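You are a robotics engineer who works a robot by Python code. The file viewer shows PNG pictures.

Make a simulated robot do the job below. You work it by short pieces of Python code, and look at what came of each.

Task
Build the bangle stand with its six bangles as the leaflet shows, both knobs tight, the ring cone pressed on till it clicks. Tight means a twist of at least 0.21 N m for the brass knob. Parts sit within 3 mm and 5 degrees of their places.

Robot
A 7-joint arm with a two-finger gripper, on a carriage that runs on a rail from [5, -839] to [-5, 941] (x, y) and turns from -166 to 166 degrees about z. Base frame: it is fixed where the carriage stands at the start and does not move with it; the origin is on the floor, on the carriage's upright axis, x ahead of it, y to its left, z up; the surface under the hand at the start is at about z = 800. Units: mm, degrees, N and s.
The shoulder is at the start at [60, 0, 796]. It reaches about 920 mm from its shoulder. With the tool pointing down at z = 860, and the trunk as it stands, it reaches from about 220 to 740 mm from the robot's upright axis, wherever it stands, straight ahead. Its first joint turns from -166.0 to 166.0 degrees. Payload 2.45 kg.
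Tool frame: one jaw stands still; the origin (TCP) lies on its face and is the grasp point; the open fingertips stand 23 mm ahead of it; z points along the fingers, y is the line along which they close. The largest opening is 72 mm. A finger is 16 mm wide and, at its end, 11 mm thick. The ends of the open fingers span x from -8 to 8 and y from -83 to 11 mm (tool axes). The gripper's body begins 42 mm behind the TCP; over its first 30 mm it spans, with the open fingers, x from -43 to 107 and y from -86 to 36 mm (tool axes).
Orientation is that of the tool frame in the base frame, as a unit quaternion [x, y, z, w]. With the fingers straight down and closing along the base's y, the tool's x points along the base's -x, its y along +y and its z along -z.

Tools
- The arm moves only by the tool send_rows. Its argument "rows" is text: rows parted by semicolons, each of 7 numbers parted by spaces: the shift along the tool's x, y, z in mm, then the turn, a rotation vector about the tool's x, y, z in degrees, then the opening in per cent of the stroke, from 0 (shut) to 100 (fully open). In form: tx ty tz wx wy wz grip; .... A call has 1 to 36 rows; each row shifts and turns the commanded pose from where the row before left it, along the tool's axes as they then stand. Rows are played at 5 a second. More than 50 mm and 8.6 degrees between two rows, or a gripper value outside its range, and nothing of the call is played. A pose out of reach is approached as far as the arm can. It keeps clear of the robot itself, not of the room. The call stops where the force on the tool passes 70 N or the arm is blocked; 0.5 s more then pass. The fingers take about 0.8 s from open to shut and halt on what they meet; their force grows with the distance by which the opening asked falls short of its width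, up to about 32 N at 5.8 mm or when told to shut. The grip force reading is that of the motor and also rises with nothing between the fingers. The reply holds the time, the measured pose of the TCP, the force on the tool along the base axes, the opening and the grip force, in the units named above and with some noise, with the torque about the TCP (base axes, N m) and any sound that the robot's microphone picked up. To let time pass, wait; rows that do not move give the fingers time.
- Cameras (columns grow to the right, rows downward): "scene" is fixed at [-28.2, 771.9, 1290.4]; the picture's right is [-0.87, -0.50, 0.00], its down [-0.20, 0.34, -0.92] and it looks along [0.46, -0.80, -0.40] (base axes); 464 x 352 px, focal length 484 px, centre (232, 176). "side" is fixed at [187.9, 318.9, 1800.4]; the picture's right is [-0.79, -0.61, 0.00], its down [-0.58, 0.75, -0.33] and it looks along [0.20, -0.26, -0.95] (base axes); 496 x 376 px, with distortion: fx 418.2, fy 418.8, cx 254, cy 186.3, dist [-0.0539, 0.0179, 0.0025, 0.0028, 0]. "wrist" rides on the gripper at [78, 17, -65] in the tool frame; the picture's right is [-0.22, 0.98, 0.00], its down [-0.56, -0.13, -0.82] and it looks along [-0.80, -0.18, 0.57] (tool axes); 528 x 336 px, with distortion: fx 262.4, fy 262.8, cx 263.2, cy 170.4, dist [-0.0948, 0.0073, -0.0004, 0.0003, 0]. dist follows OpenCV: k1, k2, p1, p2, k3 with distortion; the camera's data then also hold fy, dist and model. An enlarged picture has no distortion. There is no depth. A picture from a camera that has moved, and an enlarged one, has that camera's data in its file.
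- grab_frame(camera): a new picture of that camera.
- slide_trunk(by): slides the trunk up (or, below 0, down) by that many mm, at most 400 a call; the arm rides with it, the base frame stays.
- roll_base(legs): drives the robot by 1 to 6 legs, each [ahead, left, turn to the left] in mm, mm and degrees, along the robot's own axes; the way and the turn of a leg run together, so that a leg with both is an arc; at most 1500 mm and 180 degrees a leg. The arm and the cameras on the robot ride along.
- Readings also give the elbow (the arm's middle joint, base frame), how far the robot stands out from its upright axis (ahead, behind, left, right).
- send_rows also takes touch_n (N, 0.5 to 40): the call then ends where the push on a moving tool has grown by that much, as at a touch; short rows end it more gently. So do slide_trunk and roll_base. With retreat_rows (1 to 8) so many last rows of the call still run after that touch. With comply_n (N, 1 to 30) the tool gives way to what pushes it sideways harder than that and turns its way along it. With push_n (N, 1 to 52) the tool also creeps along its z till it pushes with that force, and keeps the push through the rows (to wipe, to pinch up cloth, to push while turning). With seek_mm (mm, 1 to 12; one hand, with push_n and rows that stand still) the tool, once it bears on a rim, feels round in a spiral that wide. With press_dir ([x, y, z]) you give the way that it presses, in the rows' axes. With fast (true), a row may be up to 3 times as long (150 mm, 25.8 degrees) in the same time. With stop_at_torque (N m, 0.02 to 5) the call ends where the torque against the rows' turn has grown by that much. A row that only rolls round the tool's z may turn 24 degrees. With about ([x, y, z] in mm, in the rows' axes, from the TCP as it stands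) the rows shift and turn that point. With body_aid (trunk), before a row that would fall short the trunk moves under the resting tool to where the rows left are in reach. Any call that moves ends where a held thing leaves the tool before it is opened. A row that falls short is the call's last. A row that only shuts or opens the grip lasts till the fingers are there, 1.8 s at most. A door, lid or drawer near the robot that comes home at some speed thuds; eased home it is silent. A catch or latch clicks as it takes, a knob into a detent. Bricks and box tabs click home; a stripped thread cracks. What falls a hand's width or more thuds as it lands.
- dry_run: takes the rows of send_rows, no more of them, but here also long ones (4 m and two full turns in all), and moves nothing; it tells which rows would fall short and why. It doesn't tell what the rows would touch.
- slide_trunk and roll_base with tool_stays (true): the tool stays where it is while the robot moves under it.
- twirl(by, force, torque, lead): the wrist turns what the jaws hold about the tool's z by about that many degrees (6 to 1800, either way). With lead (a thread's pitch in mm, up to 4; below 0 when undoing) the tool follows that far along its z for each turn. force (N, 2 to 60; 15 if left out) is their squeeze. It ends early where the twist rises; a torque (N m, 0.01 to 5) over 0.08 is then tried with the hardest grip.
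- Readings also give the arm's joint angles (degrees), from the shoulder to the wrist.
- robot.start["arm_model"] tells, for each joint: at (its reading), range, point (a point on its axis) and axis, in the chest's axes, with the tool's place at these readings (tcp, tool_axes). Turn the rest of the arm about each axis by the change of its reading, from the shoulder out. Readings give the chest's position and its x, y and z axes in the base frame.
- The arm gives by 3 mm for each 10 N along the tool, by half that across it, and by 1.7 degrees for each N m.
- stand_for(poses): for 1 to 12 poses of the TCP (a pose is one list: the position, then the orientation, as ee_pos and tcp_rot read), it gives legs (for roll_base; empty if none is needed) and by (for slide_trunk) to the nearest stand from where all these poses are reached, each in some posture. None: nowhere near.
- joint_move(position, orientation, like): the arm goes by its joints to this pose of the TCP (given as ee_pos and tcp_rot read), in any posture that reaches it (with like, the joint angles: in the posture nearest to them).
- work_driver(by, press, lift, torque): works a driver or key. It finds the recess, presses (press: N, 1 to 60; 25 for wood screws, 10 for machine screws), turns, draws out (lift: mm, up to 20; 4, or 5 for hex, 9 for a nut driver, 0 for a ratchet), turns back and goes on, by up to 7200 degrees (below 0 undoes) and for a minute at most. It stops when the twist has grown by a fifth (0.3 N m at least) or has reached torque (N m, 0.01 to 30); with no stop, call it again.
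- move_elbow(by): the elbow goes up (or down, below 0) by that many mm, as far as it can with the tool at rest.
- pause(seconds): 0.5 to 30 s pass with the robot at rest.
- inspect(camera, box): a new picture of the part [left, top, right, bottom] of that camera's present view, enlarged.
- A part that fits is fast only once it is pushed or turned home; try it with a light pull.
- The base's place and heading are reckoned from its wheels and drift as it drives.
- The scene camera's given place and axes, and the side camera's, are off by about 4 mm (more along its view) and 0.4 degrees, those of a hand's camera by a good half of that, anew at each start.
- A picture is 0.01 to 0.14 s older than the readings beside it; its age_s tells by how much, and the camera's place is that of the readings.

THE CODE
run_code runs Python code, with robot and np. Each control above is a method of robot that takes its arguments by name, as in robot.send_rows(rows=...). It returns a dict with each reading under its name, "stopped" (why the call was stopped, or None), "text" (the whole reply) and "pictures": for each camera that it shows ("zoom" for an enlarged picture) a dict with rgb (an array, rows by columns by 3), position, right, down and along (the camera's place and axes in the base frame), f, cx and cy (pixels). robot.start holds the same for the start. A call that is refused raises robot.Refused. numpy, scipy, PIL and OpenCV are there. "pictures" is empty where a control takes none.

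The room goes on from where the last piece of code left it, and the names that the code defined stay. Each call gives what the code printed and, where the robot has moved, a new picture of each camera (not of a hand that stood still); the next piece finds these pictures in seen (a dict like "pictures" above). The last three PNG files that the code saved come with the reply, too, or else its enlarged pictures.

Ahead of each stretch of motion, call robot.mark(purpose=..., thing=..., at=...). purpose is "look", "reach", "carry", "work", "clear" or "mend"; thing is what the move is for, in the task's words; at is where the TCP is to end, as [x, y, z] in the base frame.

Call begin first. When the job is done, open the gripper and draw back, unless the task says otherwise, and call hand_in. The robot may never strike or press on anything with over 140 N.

Request:
begin()

```text
The code runs in /workdir/runs/start0.
t: 0.0
ee_pos: [385.4, -76.8, 1118.1]
tcp_rot: [0.0, 1.0, 0.0, 0.0]
contact_force: [0.5, 0.7, 0.3]
torque: [-0.01, -0.01, 0.0]
gripper_width: 72.0
gripper_force: 0.1
joint angles: [12.6, -2.3, -0.6, 82.1, -43.7, 124.7, -56.9]
elbow: [82.2, -3.8, 1202.3]
trunk travel left (down, up): [-279.0, 311.0]
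robot x, y, heading: [-0.4, -3.3, -0.1]
stands out: [450.0, 228.0, 1152.0, 1050.0]
chest position: [0.9, -0.3, 796.0]
chest axes: [[1.0, 0.0, 0.0], [0.0, 1.0, 0.0], [0.0, 0.0, 1.0]]
at 0 s; pictures: scene, wrist, side
```

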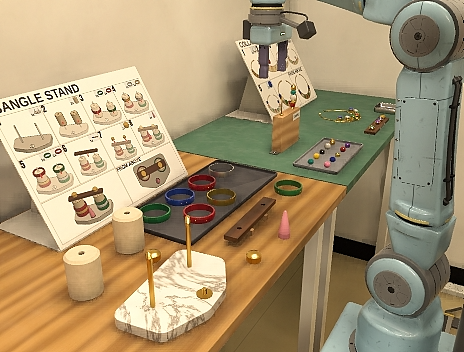

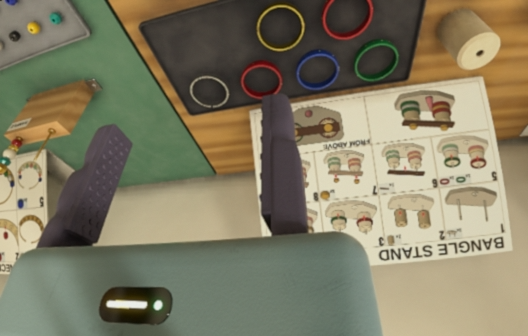

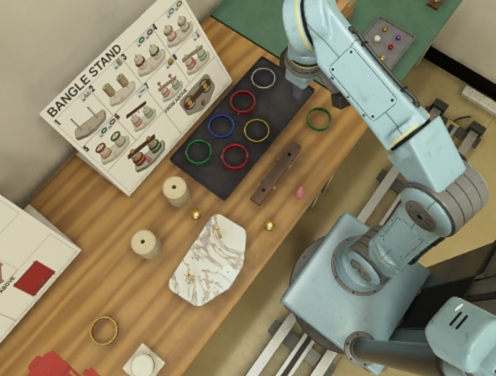

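```python
from PIL import Image
import json
def sv(p,name,scale=1):
    im=Image.fromarray(np.asarray(p['rgb']).astype('uint8'))
    if scale!=1: im=im.resize((int(im.width*scale),int(im.height*scale)),Image.LANCZOS)
    im.save(name)
r=robot.inspect(camera='scene',box=[0,60,190,250])
print(r['text']); print({k:(v if k!='rgb' else v.shape) for k,v in r['pictures']['zoom'].items()})
sv(r['pictures']['zoom'],'a.png')
r=robot.inspect(camera='side',box=[35,0,240,200])
sv(r['pictures']['zoom'],'b.png')
r=robot.inspect(camera='wrist',box=[245,70,520,275])
sv(r['pictures']['zoom'],'c.png')
print(robot.start.keys()); print(robot.start['arm_model'])
```

```text
1.85 times; it has an f, cx and cy of its own
{'position': array([ -28.2,  771.9, 1290.4]), 'right': array([-0.8667, -0.4989,  0.    ]), 'down': array([-0.1975,  0.3431, -0.9183]), 'along': array([ 0.4581, -0.7959, -0.3959]), 'f': 895.9, 'cx': 429.8, 'cy': 214.9, 'age_s': 0.099, 'rgb': (352, 464, 3)}
dict_keys(['stopped', 'text', 't', 'ee_pos', 'tcp_rot', 'contact_force', 'torque', 'gripper_width', 'gripper_force', 'joint angles', 'elbow', 'trunk travel left (down, up)', 'robot x, y, heading', 'stands out', 'chest position', 'chest axes', 'pictures', 'arm_model'])
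{'at': [12.61, -2.28, -0.62, 82.07, -43.71, 124.73, -56.9], 'range': [[-164.0, 164.0], [-84.0, 118.0], [-147.0, 147.0], [2.0, 147.0], [-164.0, 164.0], [-164.0, 164.0], [-172.0, 172.0]], 'point': [[60.0, 0.0, -168.4], [60.0, 0.0, 0.0], [55.3, 1.1, 121.7], [81.5, -5.2, 407.1], [174.3, -27.1, 463.1], [385.4, -76.7, 502.2], [385.4, -76.7, 432.2]], 'axis': [[0.0, 0.0, -1.0], [0.2183, 0.9759, 0.0], [-0.0388, 0.0087, 0.9992], [0.2289, 0.9735, 0.0004], [0.958, -0.2253, 0.1771], [0.7257, 0.4726, -0.5], [0.0001, 0.0001, -1.0]], 'slides': [False, False, False, False, False, False, False], 'tcp': [385.4, -76.7, 320.6], 'tool_axes': [[-1.0, 0.0005, -0.0001], [0.0005, 1.0, 0.0001], [0.0001, 0.0001, -1.0]]}
at 0 s; pictures: a.png, b.png, c.png
```

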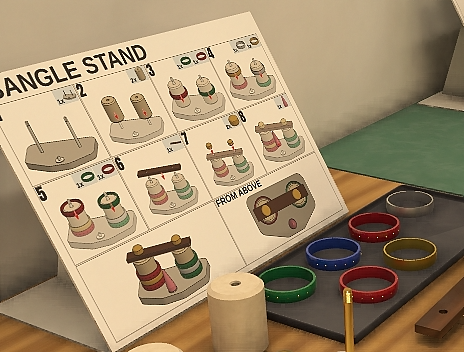

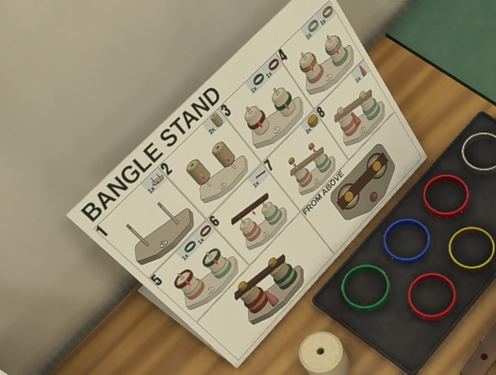

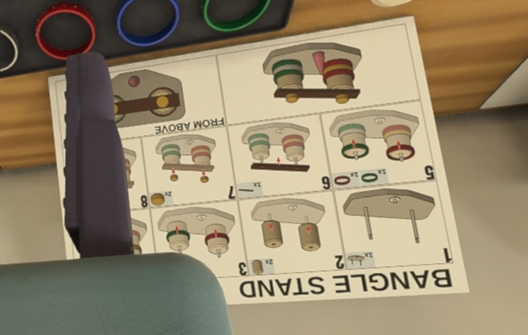

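```python
def zoom(cam,box):
    return robot.inspect(camera=cam,box=list(box))['pictures']['zoom']
def mont(ps,name,cols=2,scale=1.5,rot=0):
    ims=[Image.fromarray(np.asarray(p['rgb']).astype('uint8')) for p in ps]
    ims=[i.rotate(rot,expand=True) for i in ims]
    ims=[i.resize((int(i.width*scale),int(i.height*scale)),Image.LANCZOS) for i in ims]
    w=max(i.width for i in ims);h=max(i.height for i in ims)
    rows=(len(ims)+cols-1)//cols
    M=Image.new('RGB',(w*cols,h*rows))
    for k,i in enumerate(ims): M.paste(i,((k%cols)*w,(k//cols)*h))
    M.save(name)
mont([zoom('scene',b) for b in [(0,100,70,153),(40,95,110,148),(80,80,150,133),(110,70,180,123)]],'a.png')
mont([zoom('scene',b) for b in [(15,145,85,198),(60,130,130,183),(100,110,170,163),(115,145,185,198)]],'b.png')
mont([zoom('scene',(55,180,125,233)),zoom('wrist',(385,85,470,138)),zoom('side',(110,130,180,185)),zoom('side',(165,65,240,125))],'c.png')
```

```text
at 0 s; pictures: a.png, b.png, c.png
```

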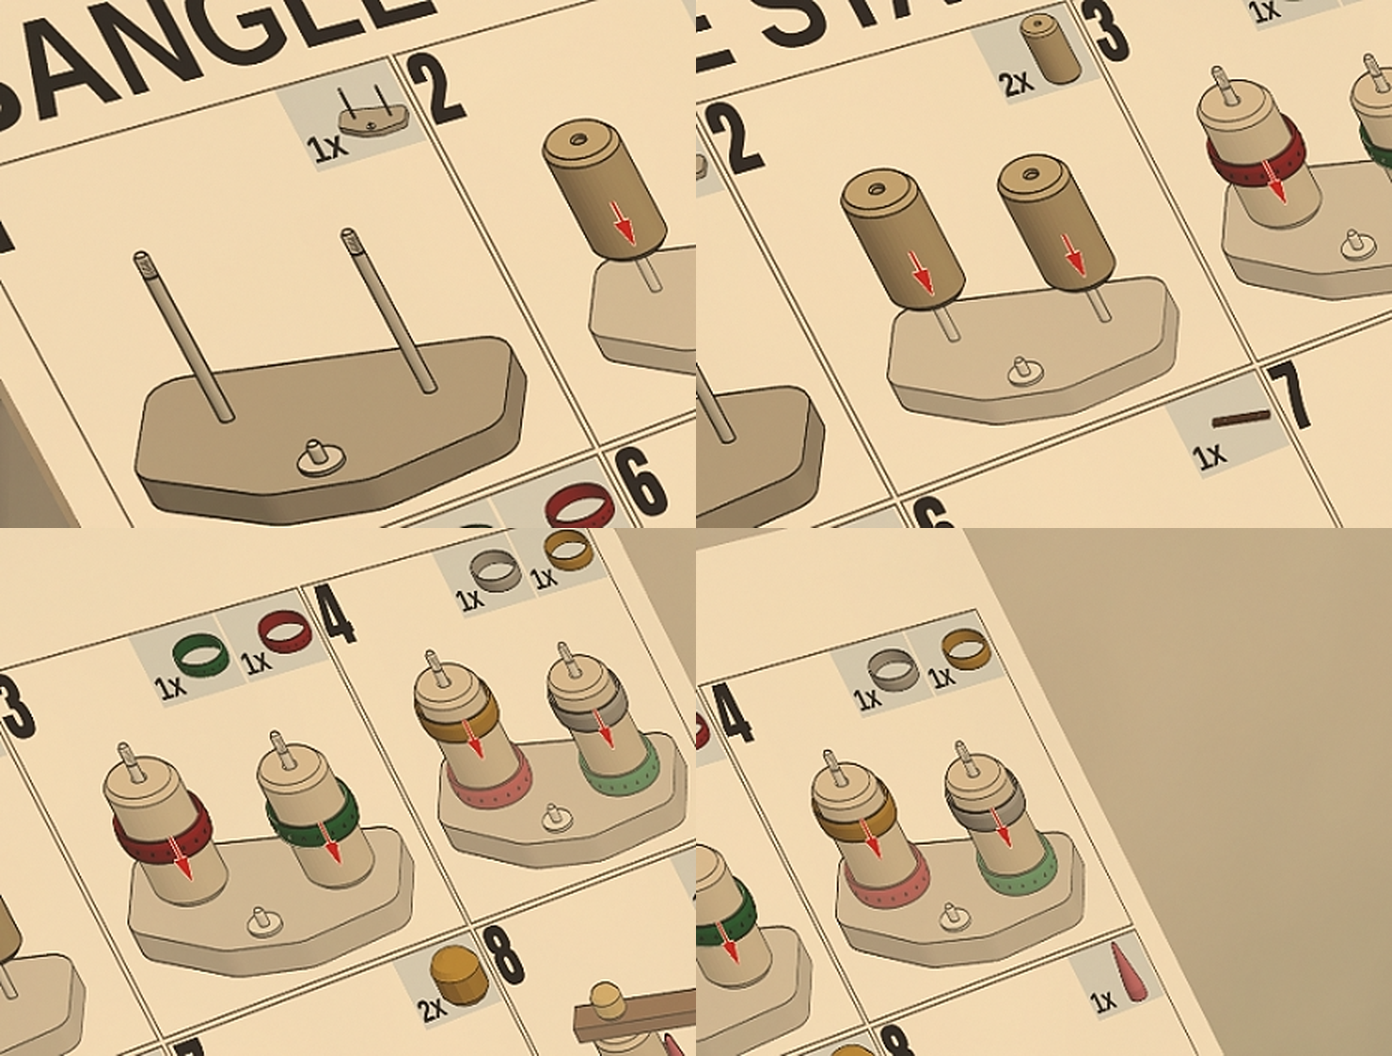

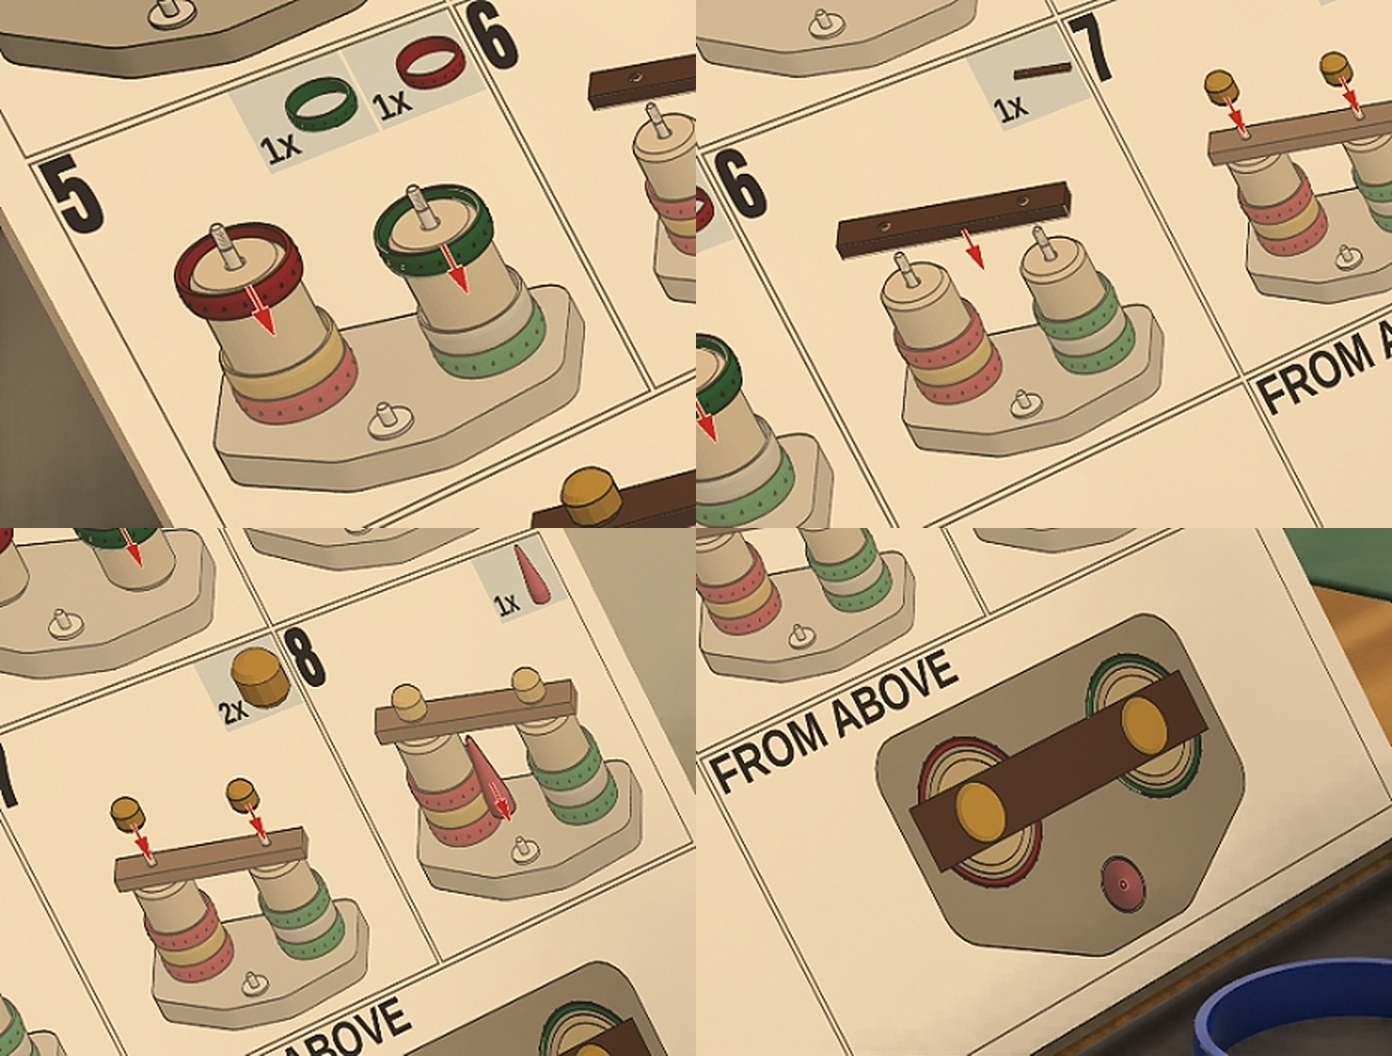

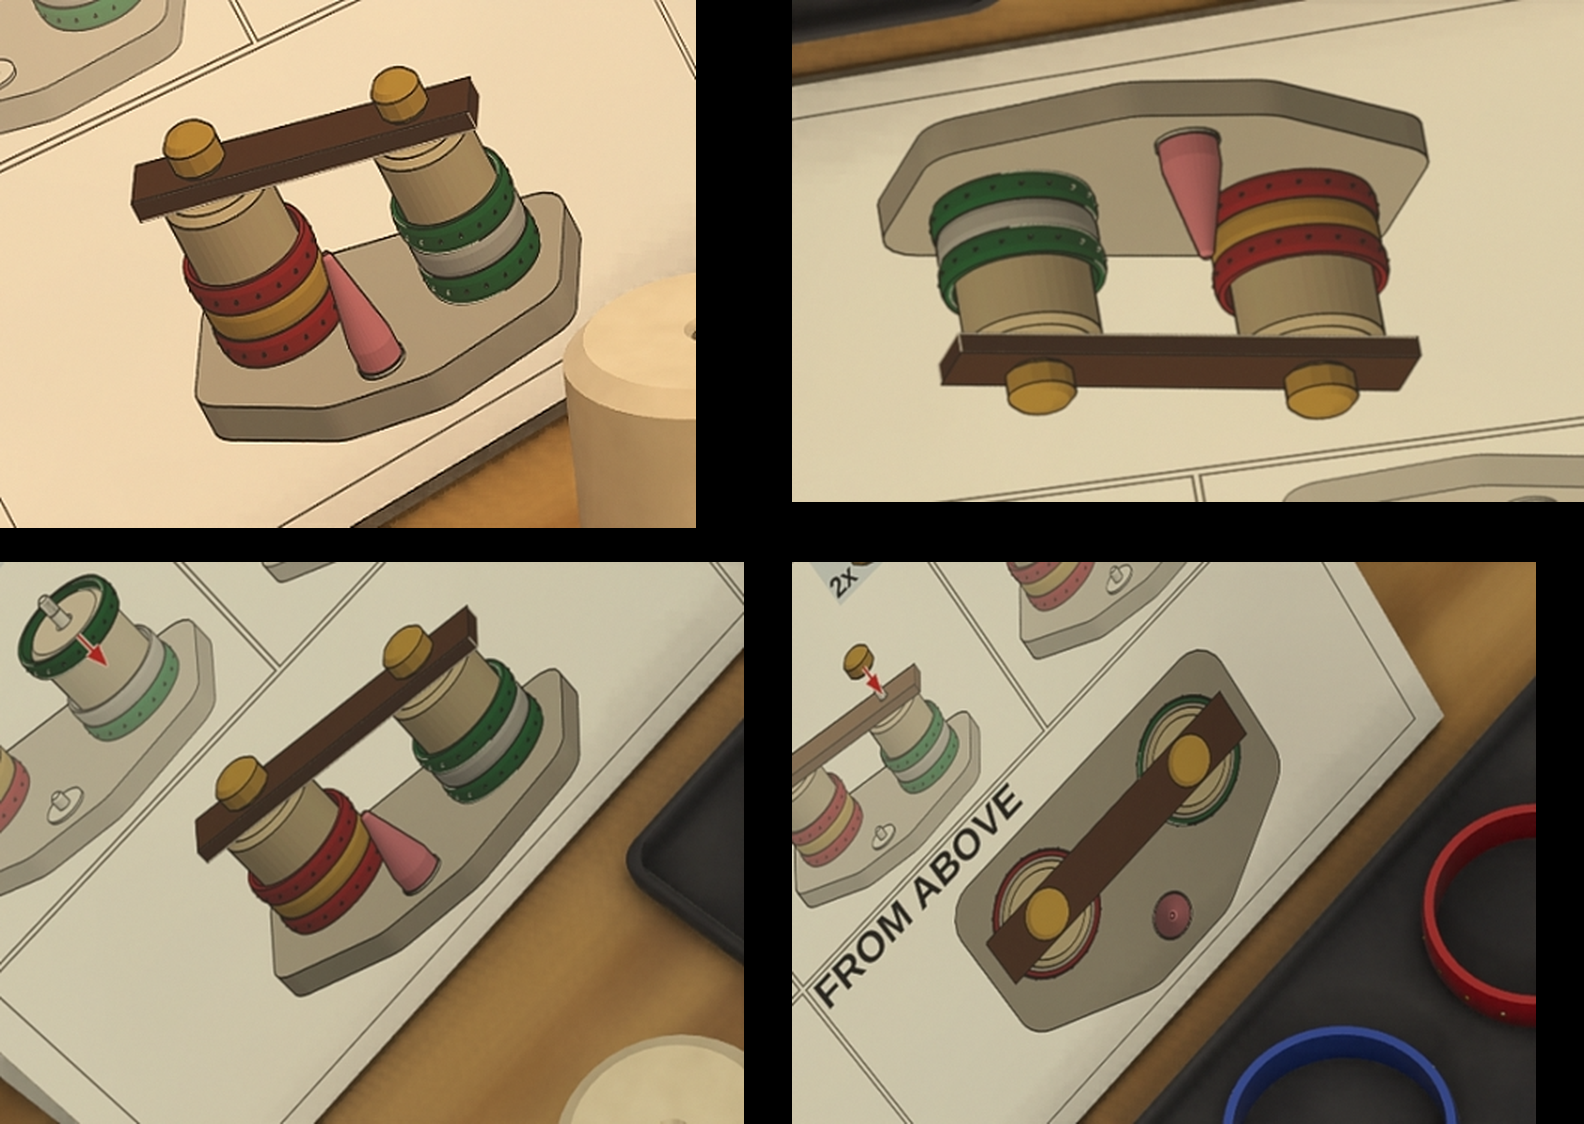

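```python
mont([zoom('scene',b) for b in [(100,205,240,345),(55,195,155,305),(130,150,280,240),(210,170,320,275)]],'a.png')
mont([zoom('side',b) for b in [(160,200,280,310),(120,170,220,265),(175,55,300,180),(240,95,345,240)]],'b.png')
mont([zoom('side',b) for b in [(0,250,180,376),(280,0,496,150)]],'c.png')
```

```text
at 0 s; pictures: a.png, b.png, c.png
```

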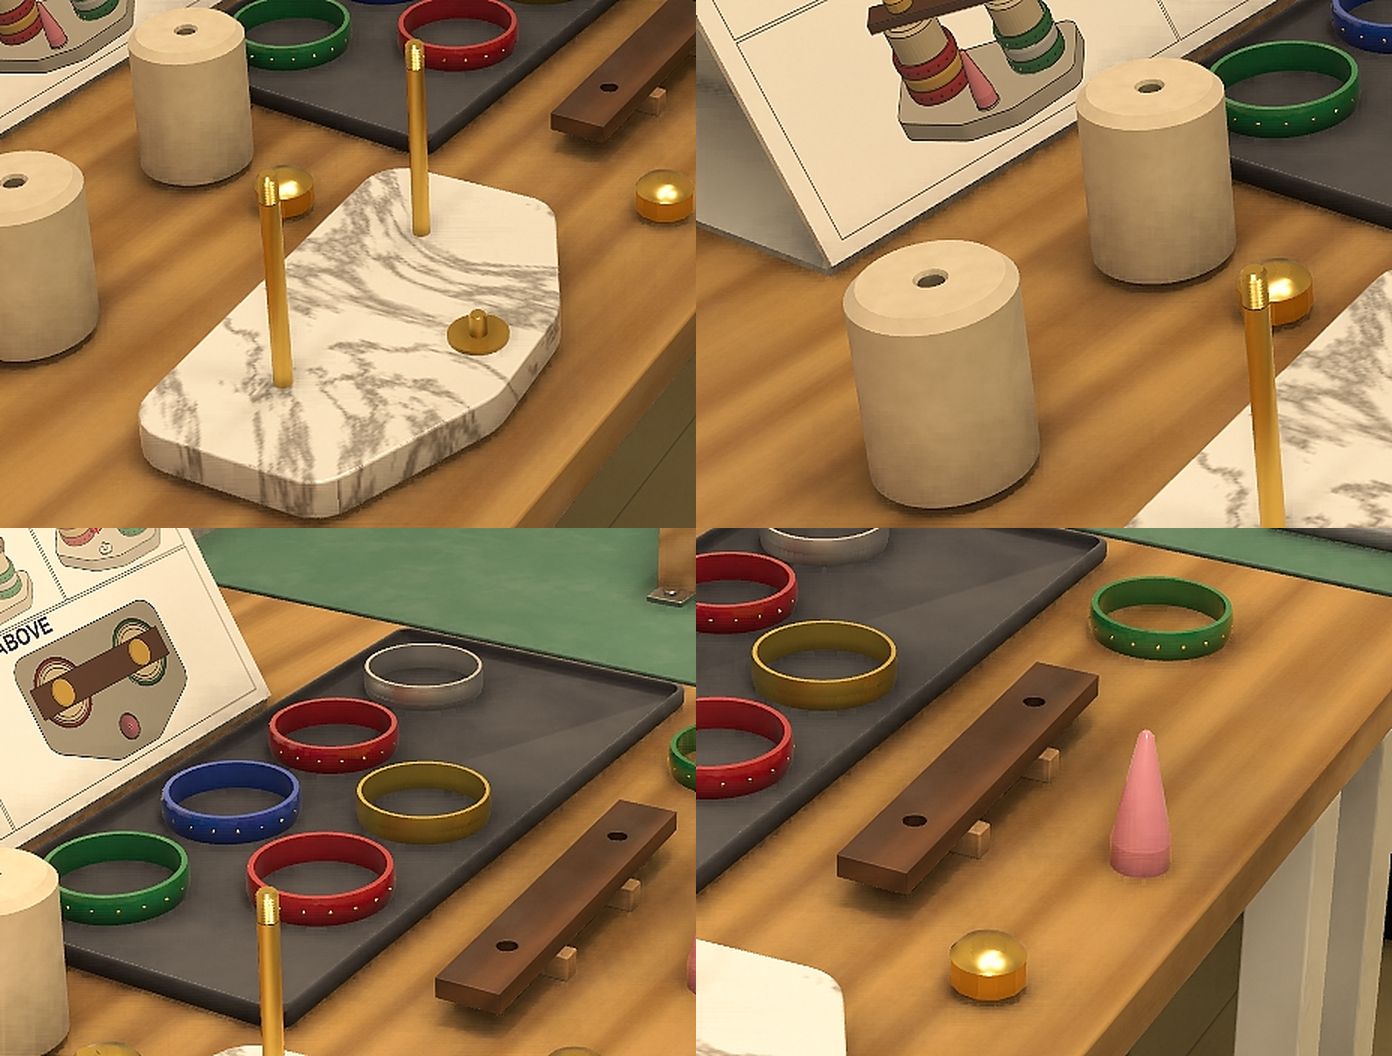

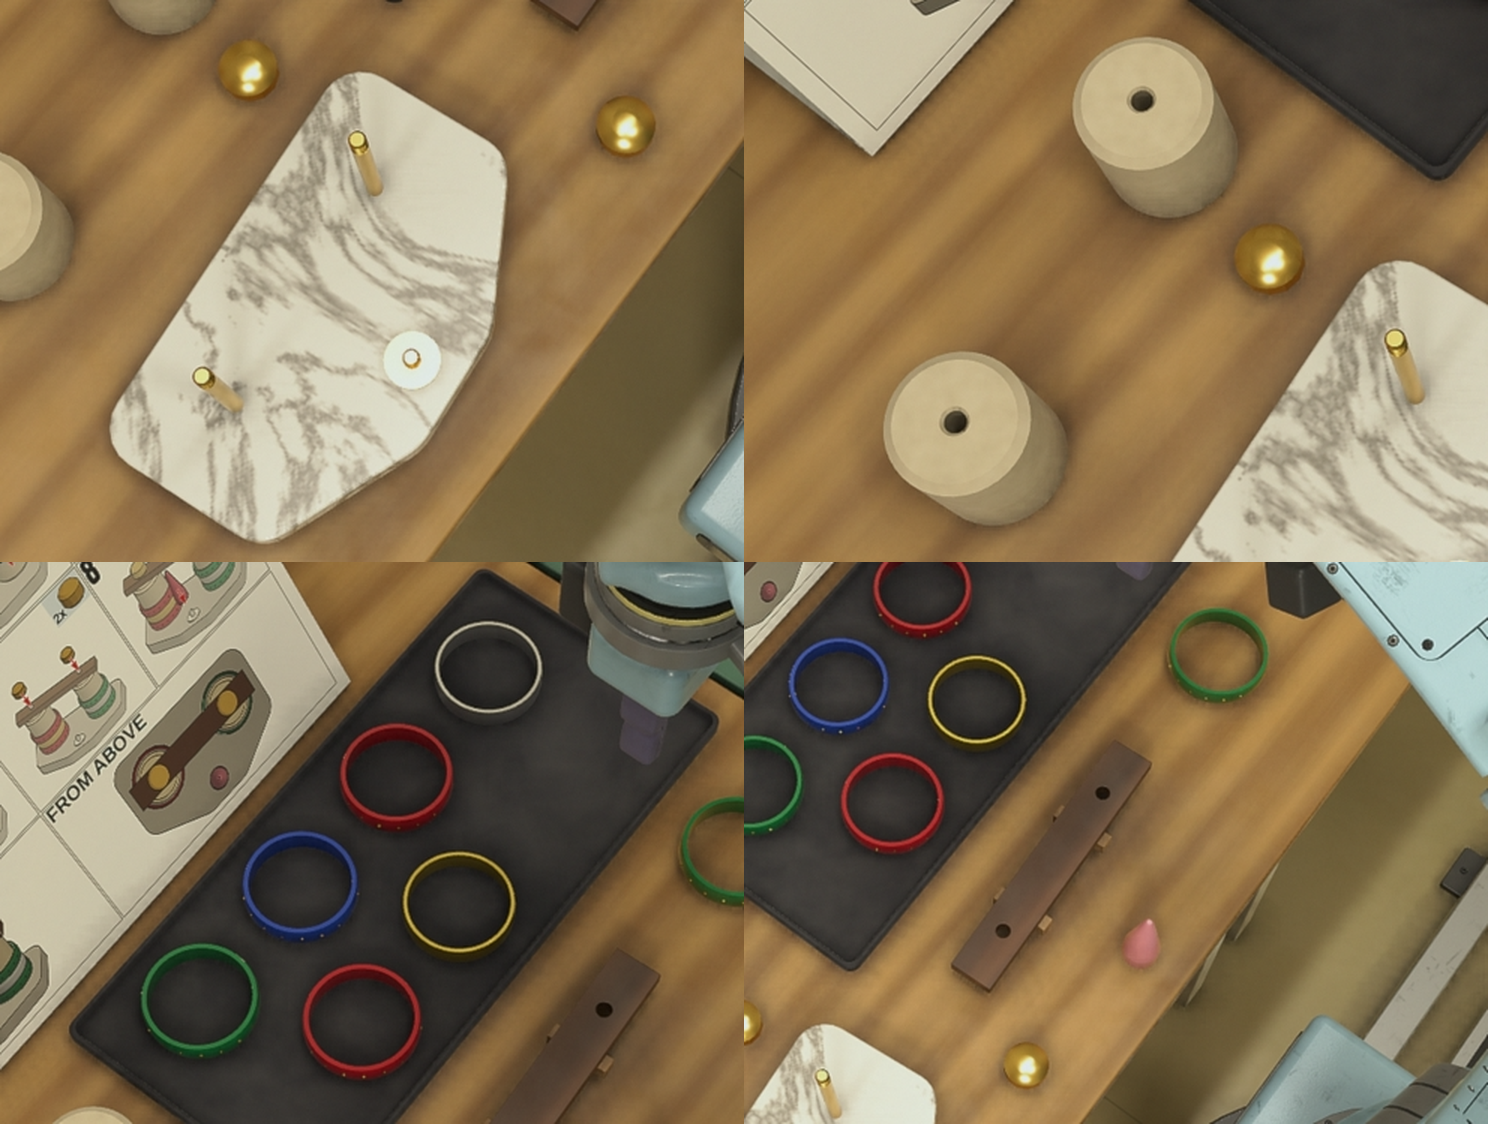

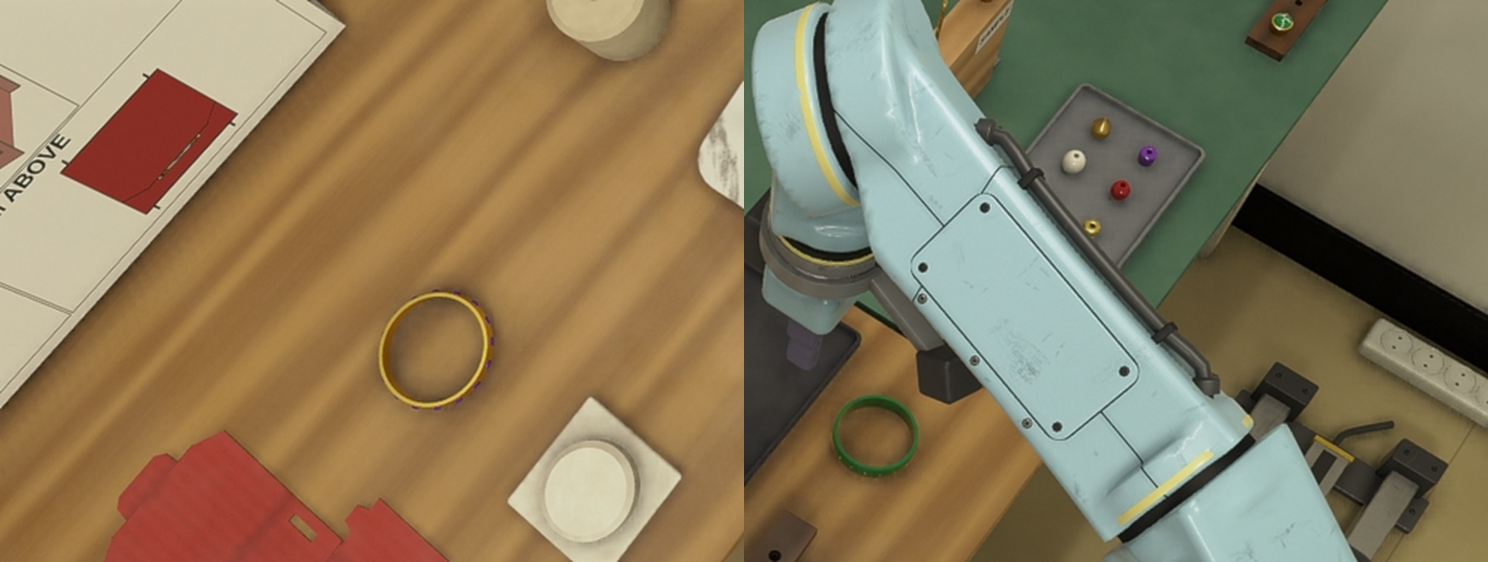

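```python
import cv2
from scipy.spatial.transform import Rotation as Rot
from scipy.optimize import least_squares
from PIL import ImageDraw
np.set_printoptions(precision=2,suppress=True,linewidth=150)
def camR(p): return np.array([p['right'],p['down'],p['along']],float)
def proj(p,X):
    X=np.atleast_2d(np.asarray(X,float)); c=(X-p['position'])@camR(p).T
    x=c[:,0]/c[:,2];y=c[:,1]/c[:,2]
    if p.get('dist') is not None:
        k1,k2,p1,p2,k3=p['dist'];r2=x*x+y*y;s=1+k1*r2+k2*r2*r2+k3*r2**3
        x,y=x*s+2*p1*x*y+p2*(r2+2*x*x),y*s+p1*(r2+2*y*y)+2*p2*x*y
    return np.c_[p['f']*x+p['cx'],p.get('fy',p['f'])*y+p['cy']]
def ray(p,uv):
    if p.get('dist') is not None:
        K=np.array([[p['f'],0,p['cx']],[0,p['fy'],p['cy']],[0,0,1.]])
        x,y=cv2.undistortPoints(np.array([[uv]],float),K,np.array(p['dist'],float))[0,0]
    else: x,y=(uv[0]-p['cx'])/p['f'],(uv[1]-p['cy'])/p.get('fy',p['f'])
    d=camR(p).T@np.array([x,y,1.]);return d/np.linalg.norm(d)
def onz(p,uv,z):
    d=ray(p,uv);return p['position']+d*(z-p['position'][2])/d[2]
def tri(obs):
    A=np.zeros((3,3));b=np.zeros(3)
    for p,uv in obs:
        d=ray(p,uv);M=np.eye(3)-np.outer(d,d);A+=M;b+=M@p['position']
    X=np.linalg.solve(A,b)
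    return X,[float(np.linalg.norm(np.cross(X-p['position'],ray(p,uv)))) for p,uv in obs]
S0=robot.start['pictures']
for k,p in S0.items(): print(k,{a:b for a,b in p.items() if a!='rgb'})
pts={'postL_top':((149,253),(187,274)),'postR_top':((187,216),(217,227)),'peg':((204,288),(228,270)),'rollA':((82,252),(144,242)),'rollB':((127,212),(174,187)),
'knobA':((153,254),(196,214)),'knobB':((254,255),(269,225)),'cone':((285,210),(301,187)),'greenT':((288,184),(319,118)),'silver':((222,165),(263,77))}
for k,(a,b) in pts.items(): print(k,*tri([(S0['scene'],a),(S0['side'],b)]))
```

```text
scene {'position': array([ -28.2,  771.9, 1290.4]), 'right': array([-0.87, -0.5 ,  0.  ]), 'down': array([-0.2 ,  0.34, -0.92]), 'along': array([ 0.46, -0.8 , -0.4 ]), 'f': 483.6, 'cx': 232.0, 'cy': 176.0, 'age_s': 0.099}
wrist {'position': array([ 305.5,  -59.8, 1182.4]), 'right': array([ 0.22,  0.98, -0.  ]), 'down': array([ 0.56, -0.12,  0.82]), 'along': array([ 0.8 , -0.18, -0.57]), 'f': 262.4, 'cx': 263.2, 'cy': 170.4, 'fy': 262.8, 'dist': array([-0.09,  0.01, -0.  ,  0.  ,  0.  ]), 'model': 'radial', 'age_s': 0.039}
side {'position': array([ 187.9,  318.9, 1800.4]), 'right': array([-0.79, -0.61,  0.  ]), 'down': array([-0.58,  0.75, -0.33]), 'along': array([ 0.2 , -0.26, -0.95]), 'f': 418.2, 'cx': 254.0, 'cy': 186.3, 'fy': 418.8, 'dist': array([-0.05,  0.02,  0.  ,  0.  ,  0.  ]), 'model': 'radial', 'age_s': 0.091}
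postL_top [369.11 316.79 914.6 ] [1.610145931758593, 1.610145931758566]
postR_top [382.89 200.68 917.15] [2.2391743399943156, 2.239174339994402]
peg [318.21 252.15 831.36] [2.700276323697114, 2.700276323697194]
rollA [499.78 323.01 878.36] [2.6694280186907666, 2.669428018690938]
rollB [531.49 182.73 877.63] [1.7569068946068607, 1.7569068946069397]
knobA [467.07 193.19 813.52] [2.563798893582616, 2.5637988935826392]
knobB [308.16 105.35 813.6 ] [1.2554307430754719, 1.2554307430755107]
cone [298.54  -5.65 857.62] [1.6778346363415695, 1.6778346363415415]
greenT [ 377.92 -205.57  817.08] [2.27652808750976, 2.2765280875096385]
silver [ 567.21 -212.4   825.25] [0.6291382533492834, 0.6291382533493615]
at 0 s; pictures: none, as the robot has not moved
```

```python
def zat(cam,X,mag=6,ref=None):
    p=ref if ref is not None else (S0[cam] if cam!='wrist' else robot.grab_frame(camera='wrist')['pictures']['wrist'])
    H,W=p['rgb'].shape[:2]
    u,v=proj(p,X)[0];w=W/mag/2;h=H/mag/2
    u=min(max(u,w),W-w);v=min(max(v,h),H-h)
    return zoom(cam,[int(round(u-w)),int(round(v-h)),int(round(u+w)),int(round(v+h))])
def grid(p,scale=2,step=50,marks=None,curves=None):
    im=Image.fromarray(np.asarray(p['rgb']).astype('uint8'));W,H=im.size
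    im=im.resize((int(W*scale),int(H*scale)),Image.BICUBIC);d=ImageDraw.Draw(im)
    f=lambda t:(t+0.5)*scale-0.5
    if step:
        for x in range(0,W,step):
            d.text((f(x)+2,0),str(x),fill=(0,255,255))
            for y in range(0,H,step):
                d.line([(f(x)-3,f(y)),(f(x)+3,f(y))],fill=(0,255,255));d.line([(f(x),f(y)-3),(f(x),f(y)+3)],fill=(0,255,255))
        for y in range(step,H,step): d.text((0,f(y)+2),str(y),fill=(0,255,255))
    for c in (curves or []):
        for u,v in proj(p,c): d.ellipse([f(u)-.8,f(v)-.8,f(u)+.8,f(v)+.8],fill=(255,0,255))
    for X in (marks or []):
        u,v=proj(p,X)[0];d.line([(f(u)-6,f(v)),(f(u)+6,f(v))],fill=(255,0,255));d.line([(f(u),f(v)-6),(f(u),f(v)+6)],fill=(255,0,255))
    return im
def sheet(ims,name,cols=2):
    w=max(i.width for i in ims);h=max(i.height for i in ims);rows=(len(ims)+cols-1)//cols
    M=Image.new('RGB',(w*cols,h*rows))
    for k,i in enumerate(ims): M.paste(i,((k%cols)*w,(k//cols)*h))
    M.save(name)
def circ(c,r,n=48):
    t=np.linspace(0,2*np.pi,n,endpoint=False);return np.c_[c[0]+r*np.cos(t),c[1]+r*np.sin(t),np.full(n,c[2])]
cent={'postL':(369,317,868),'postR':(383,201,868),'peg':(318,252,825),'rollA':(500,323,840),'rollB':(531,183,840),'knobA':(467,193,808),'knobB':(308,105,808),'cone':(298,-5,828),'greenT':(378,-205,808),'silver':(567,-212,812)}
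Z={k:{c:zat(c,X) for c in('scene','side')} for k,X in cent.items()}
for n,k in zip('abc',['postL','postR','peg']): sheet([grid(Z[k][c]) for c in('scene','side')],n+'.png')
```

```text
at 0 s; pictures: a.png, b.png, c.png
```

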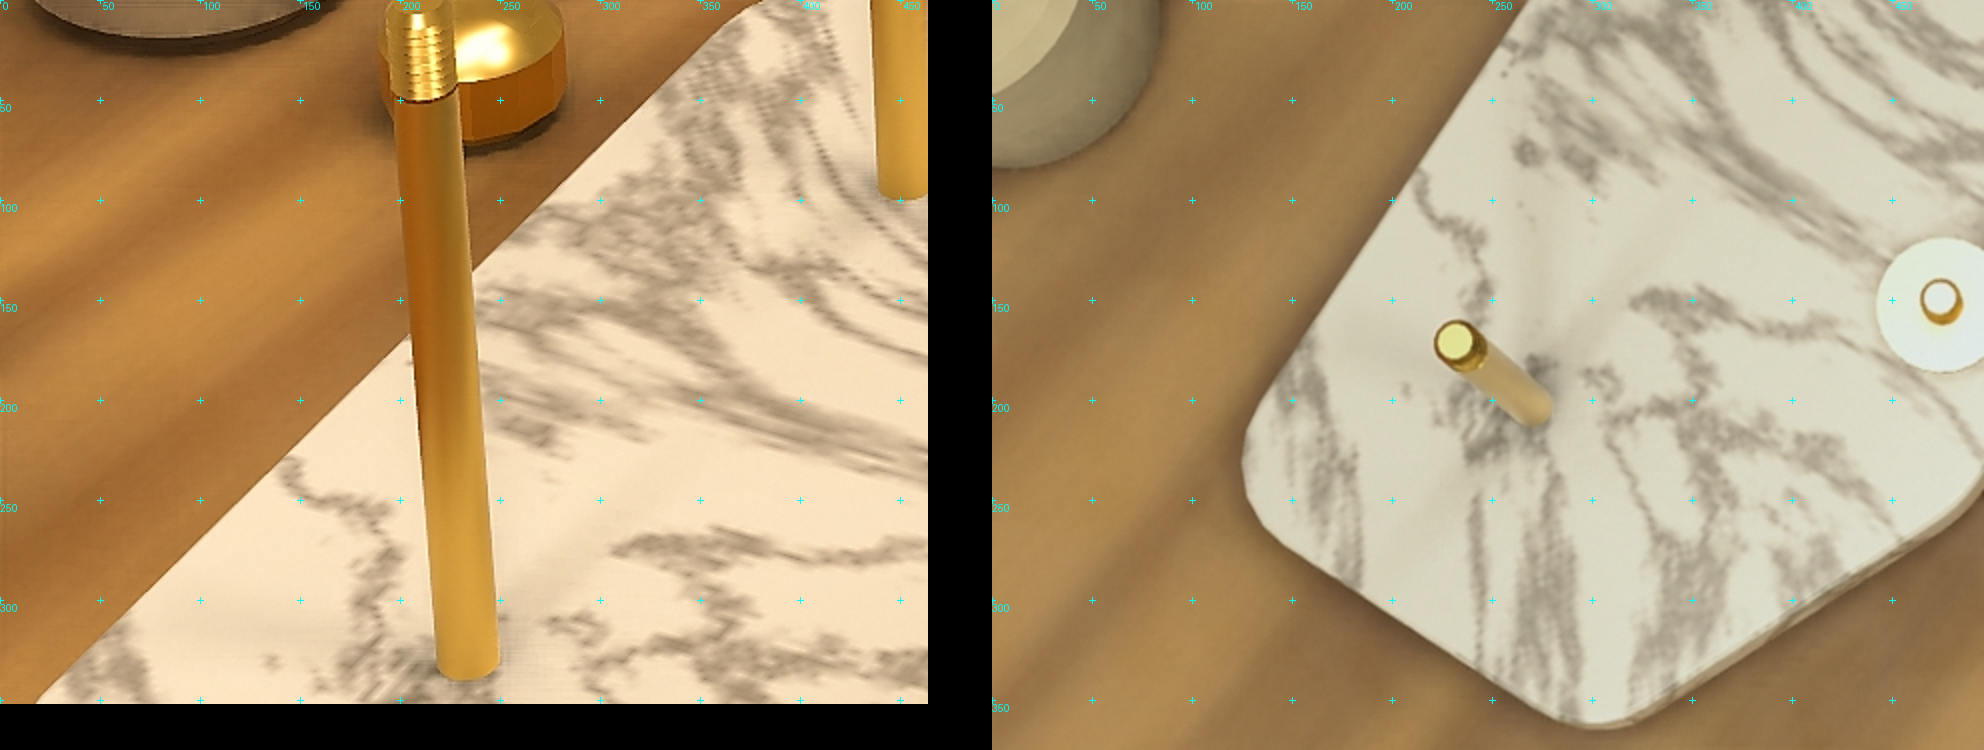

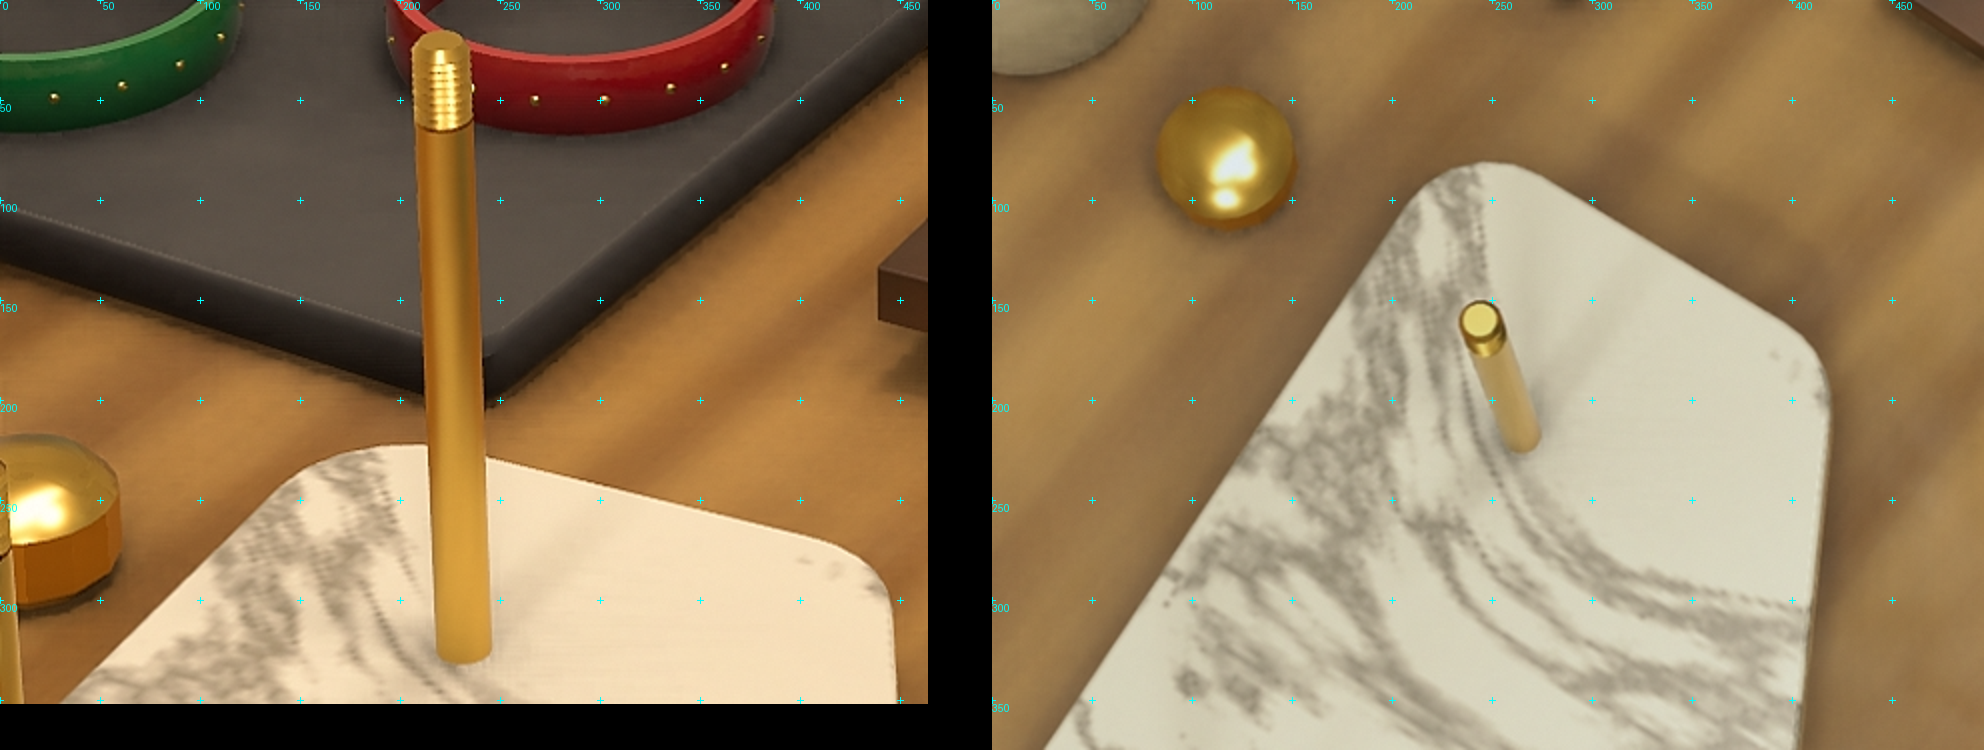

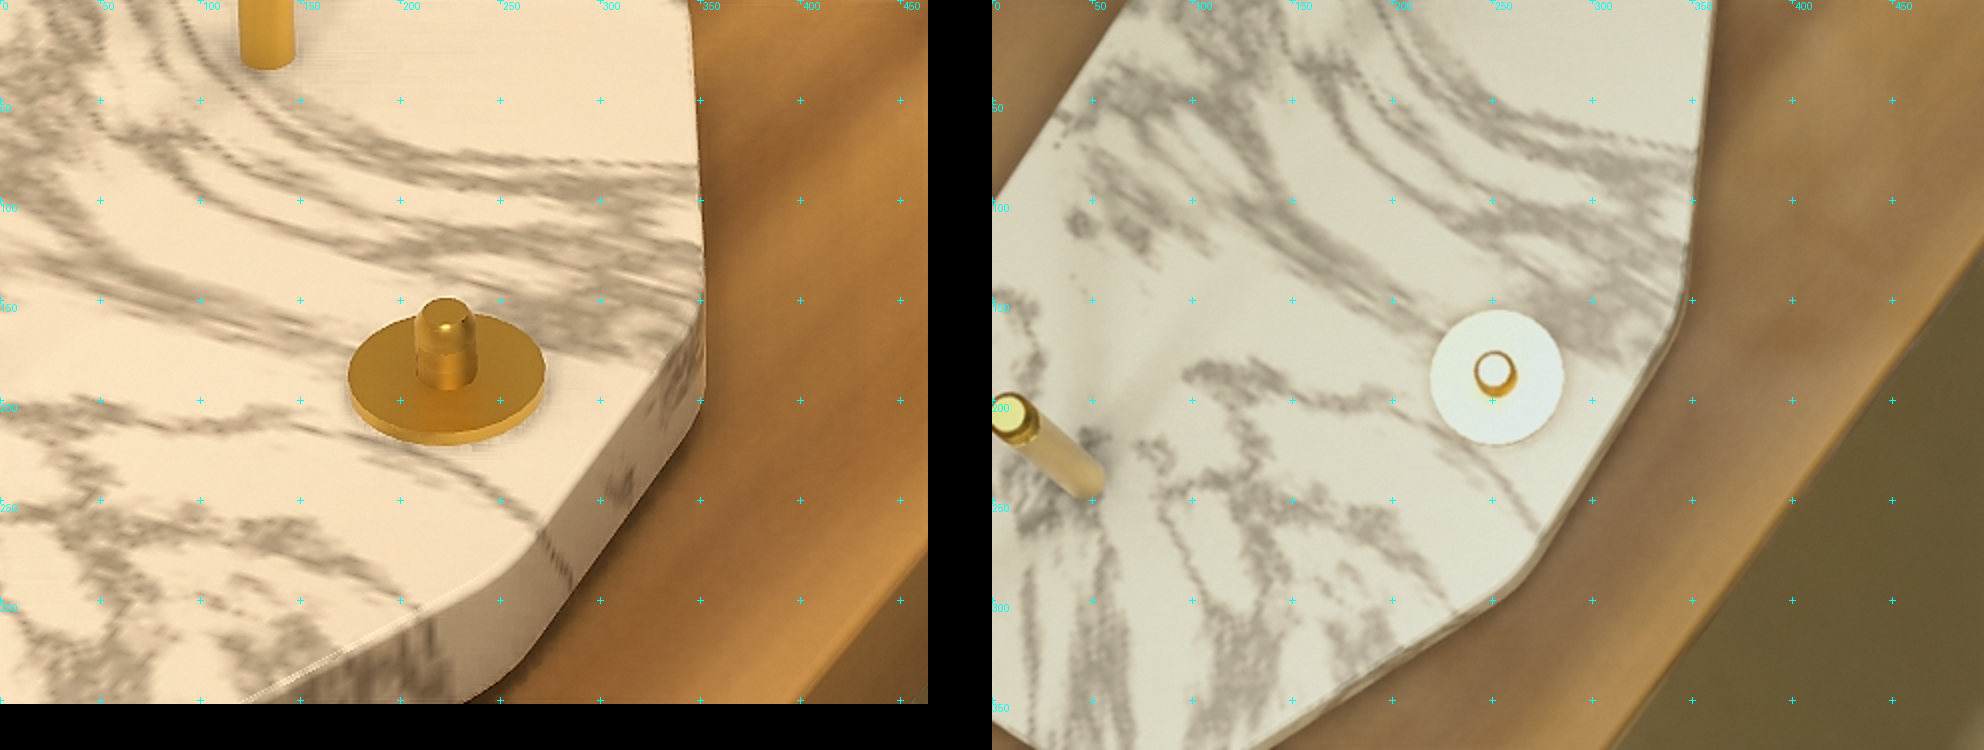

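```python
Z['postLt']={c:zat(c,(369,317,915)) for c in('scene','side')}
sheet([grid(Z[k][c]) for k in ['rollA','rollB'] for c in('scene','side')],'a.png')
sheet([grid(Z[k][c]) for k in ['knobB','cone'] for c in('scene','side')],'b.png')
for k,(a,b) in {'barL':((240,230),(263,190)),'barR':((262,205),(289,154))}.items():
    X=tri([(S0['scene'],a),(S0['side'],b)])[0];print(k,X);Z[k]={c:zat(c,X) for c in('scene','side')}
sheet([grid(Z[k][c]) for k in ['barL','barR'] for c in('scene','side')],'c.png')
```

```text
barL [372.28  43.65 816.55]
barR [379.82 -72.38 818.84]
at 0 s; pictures: a.png, b.png, c.png
```

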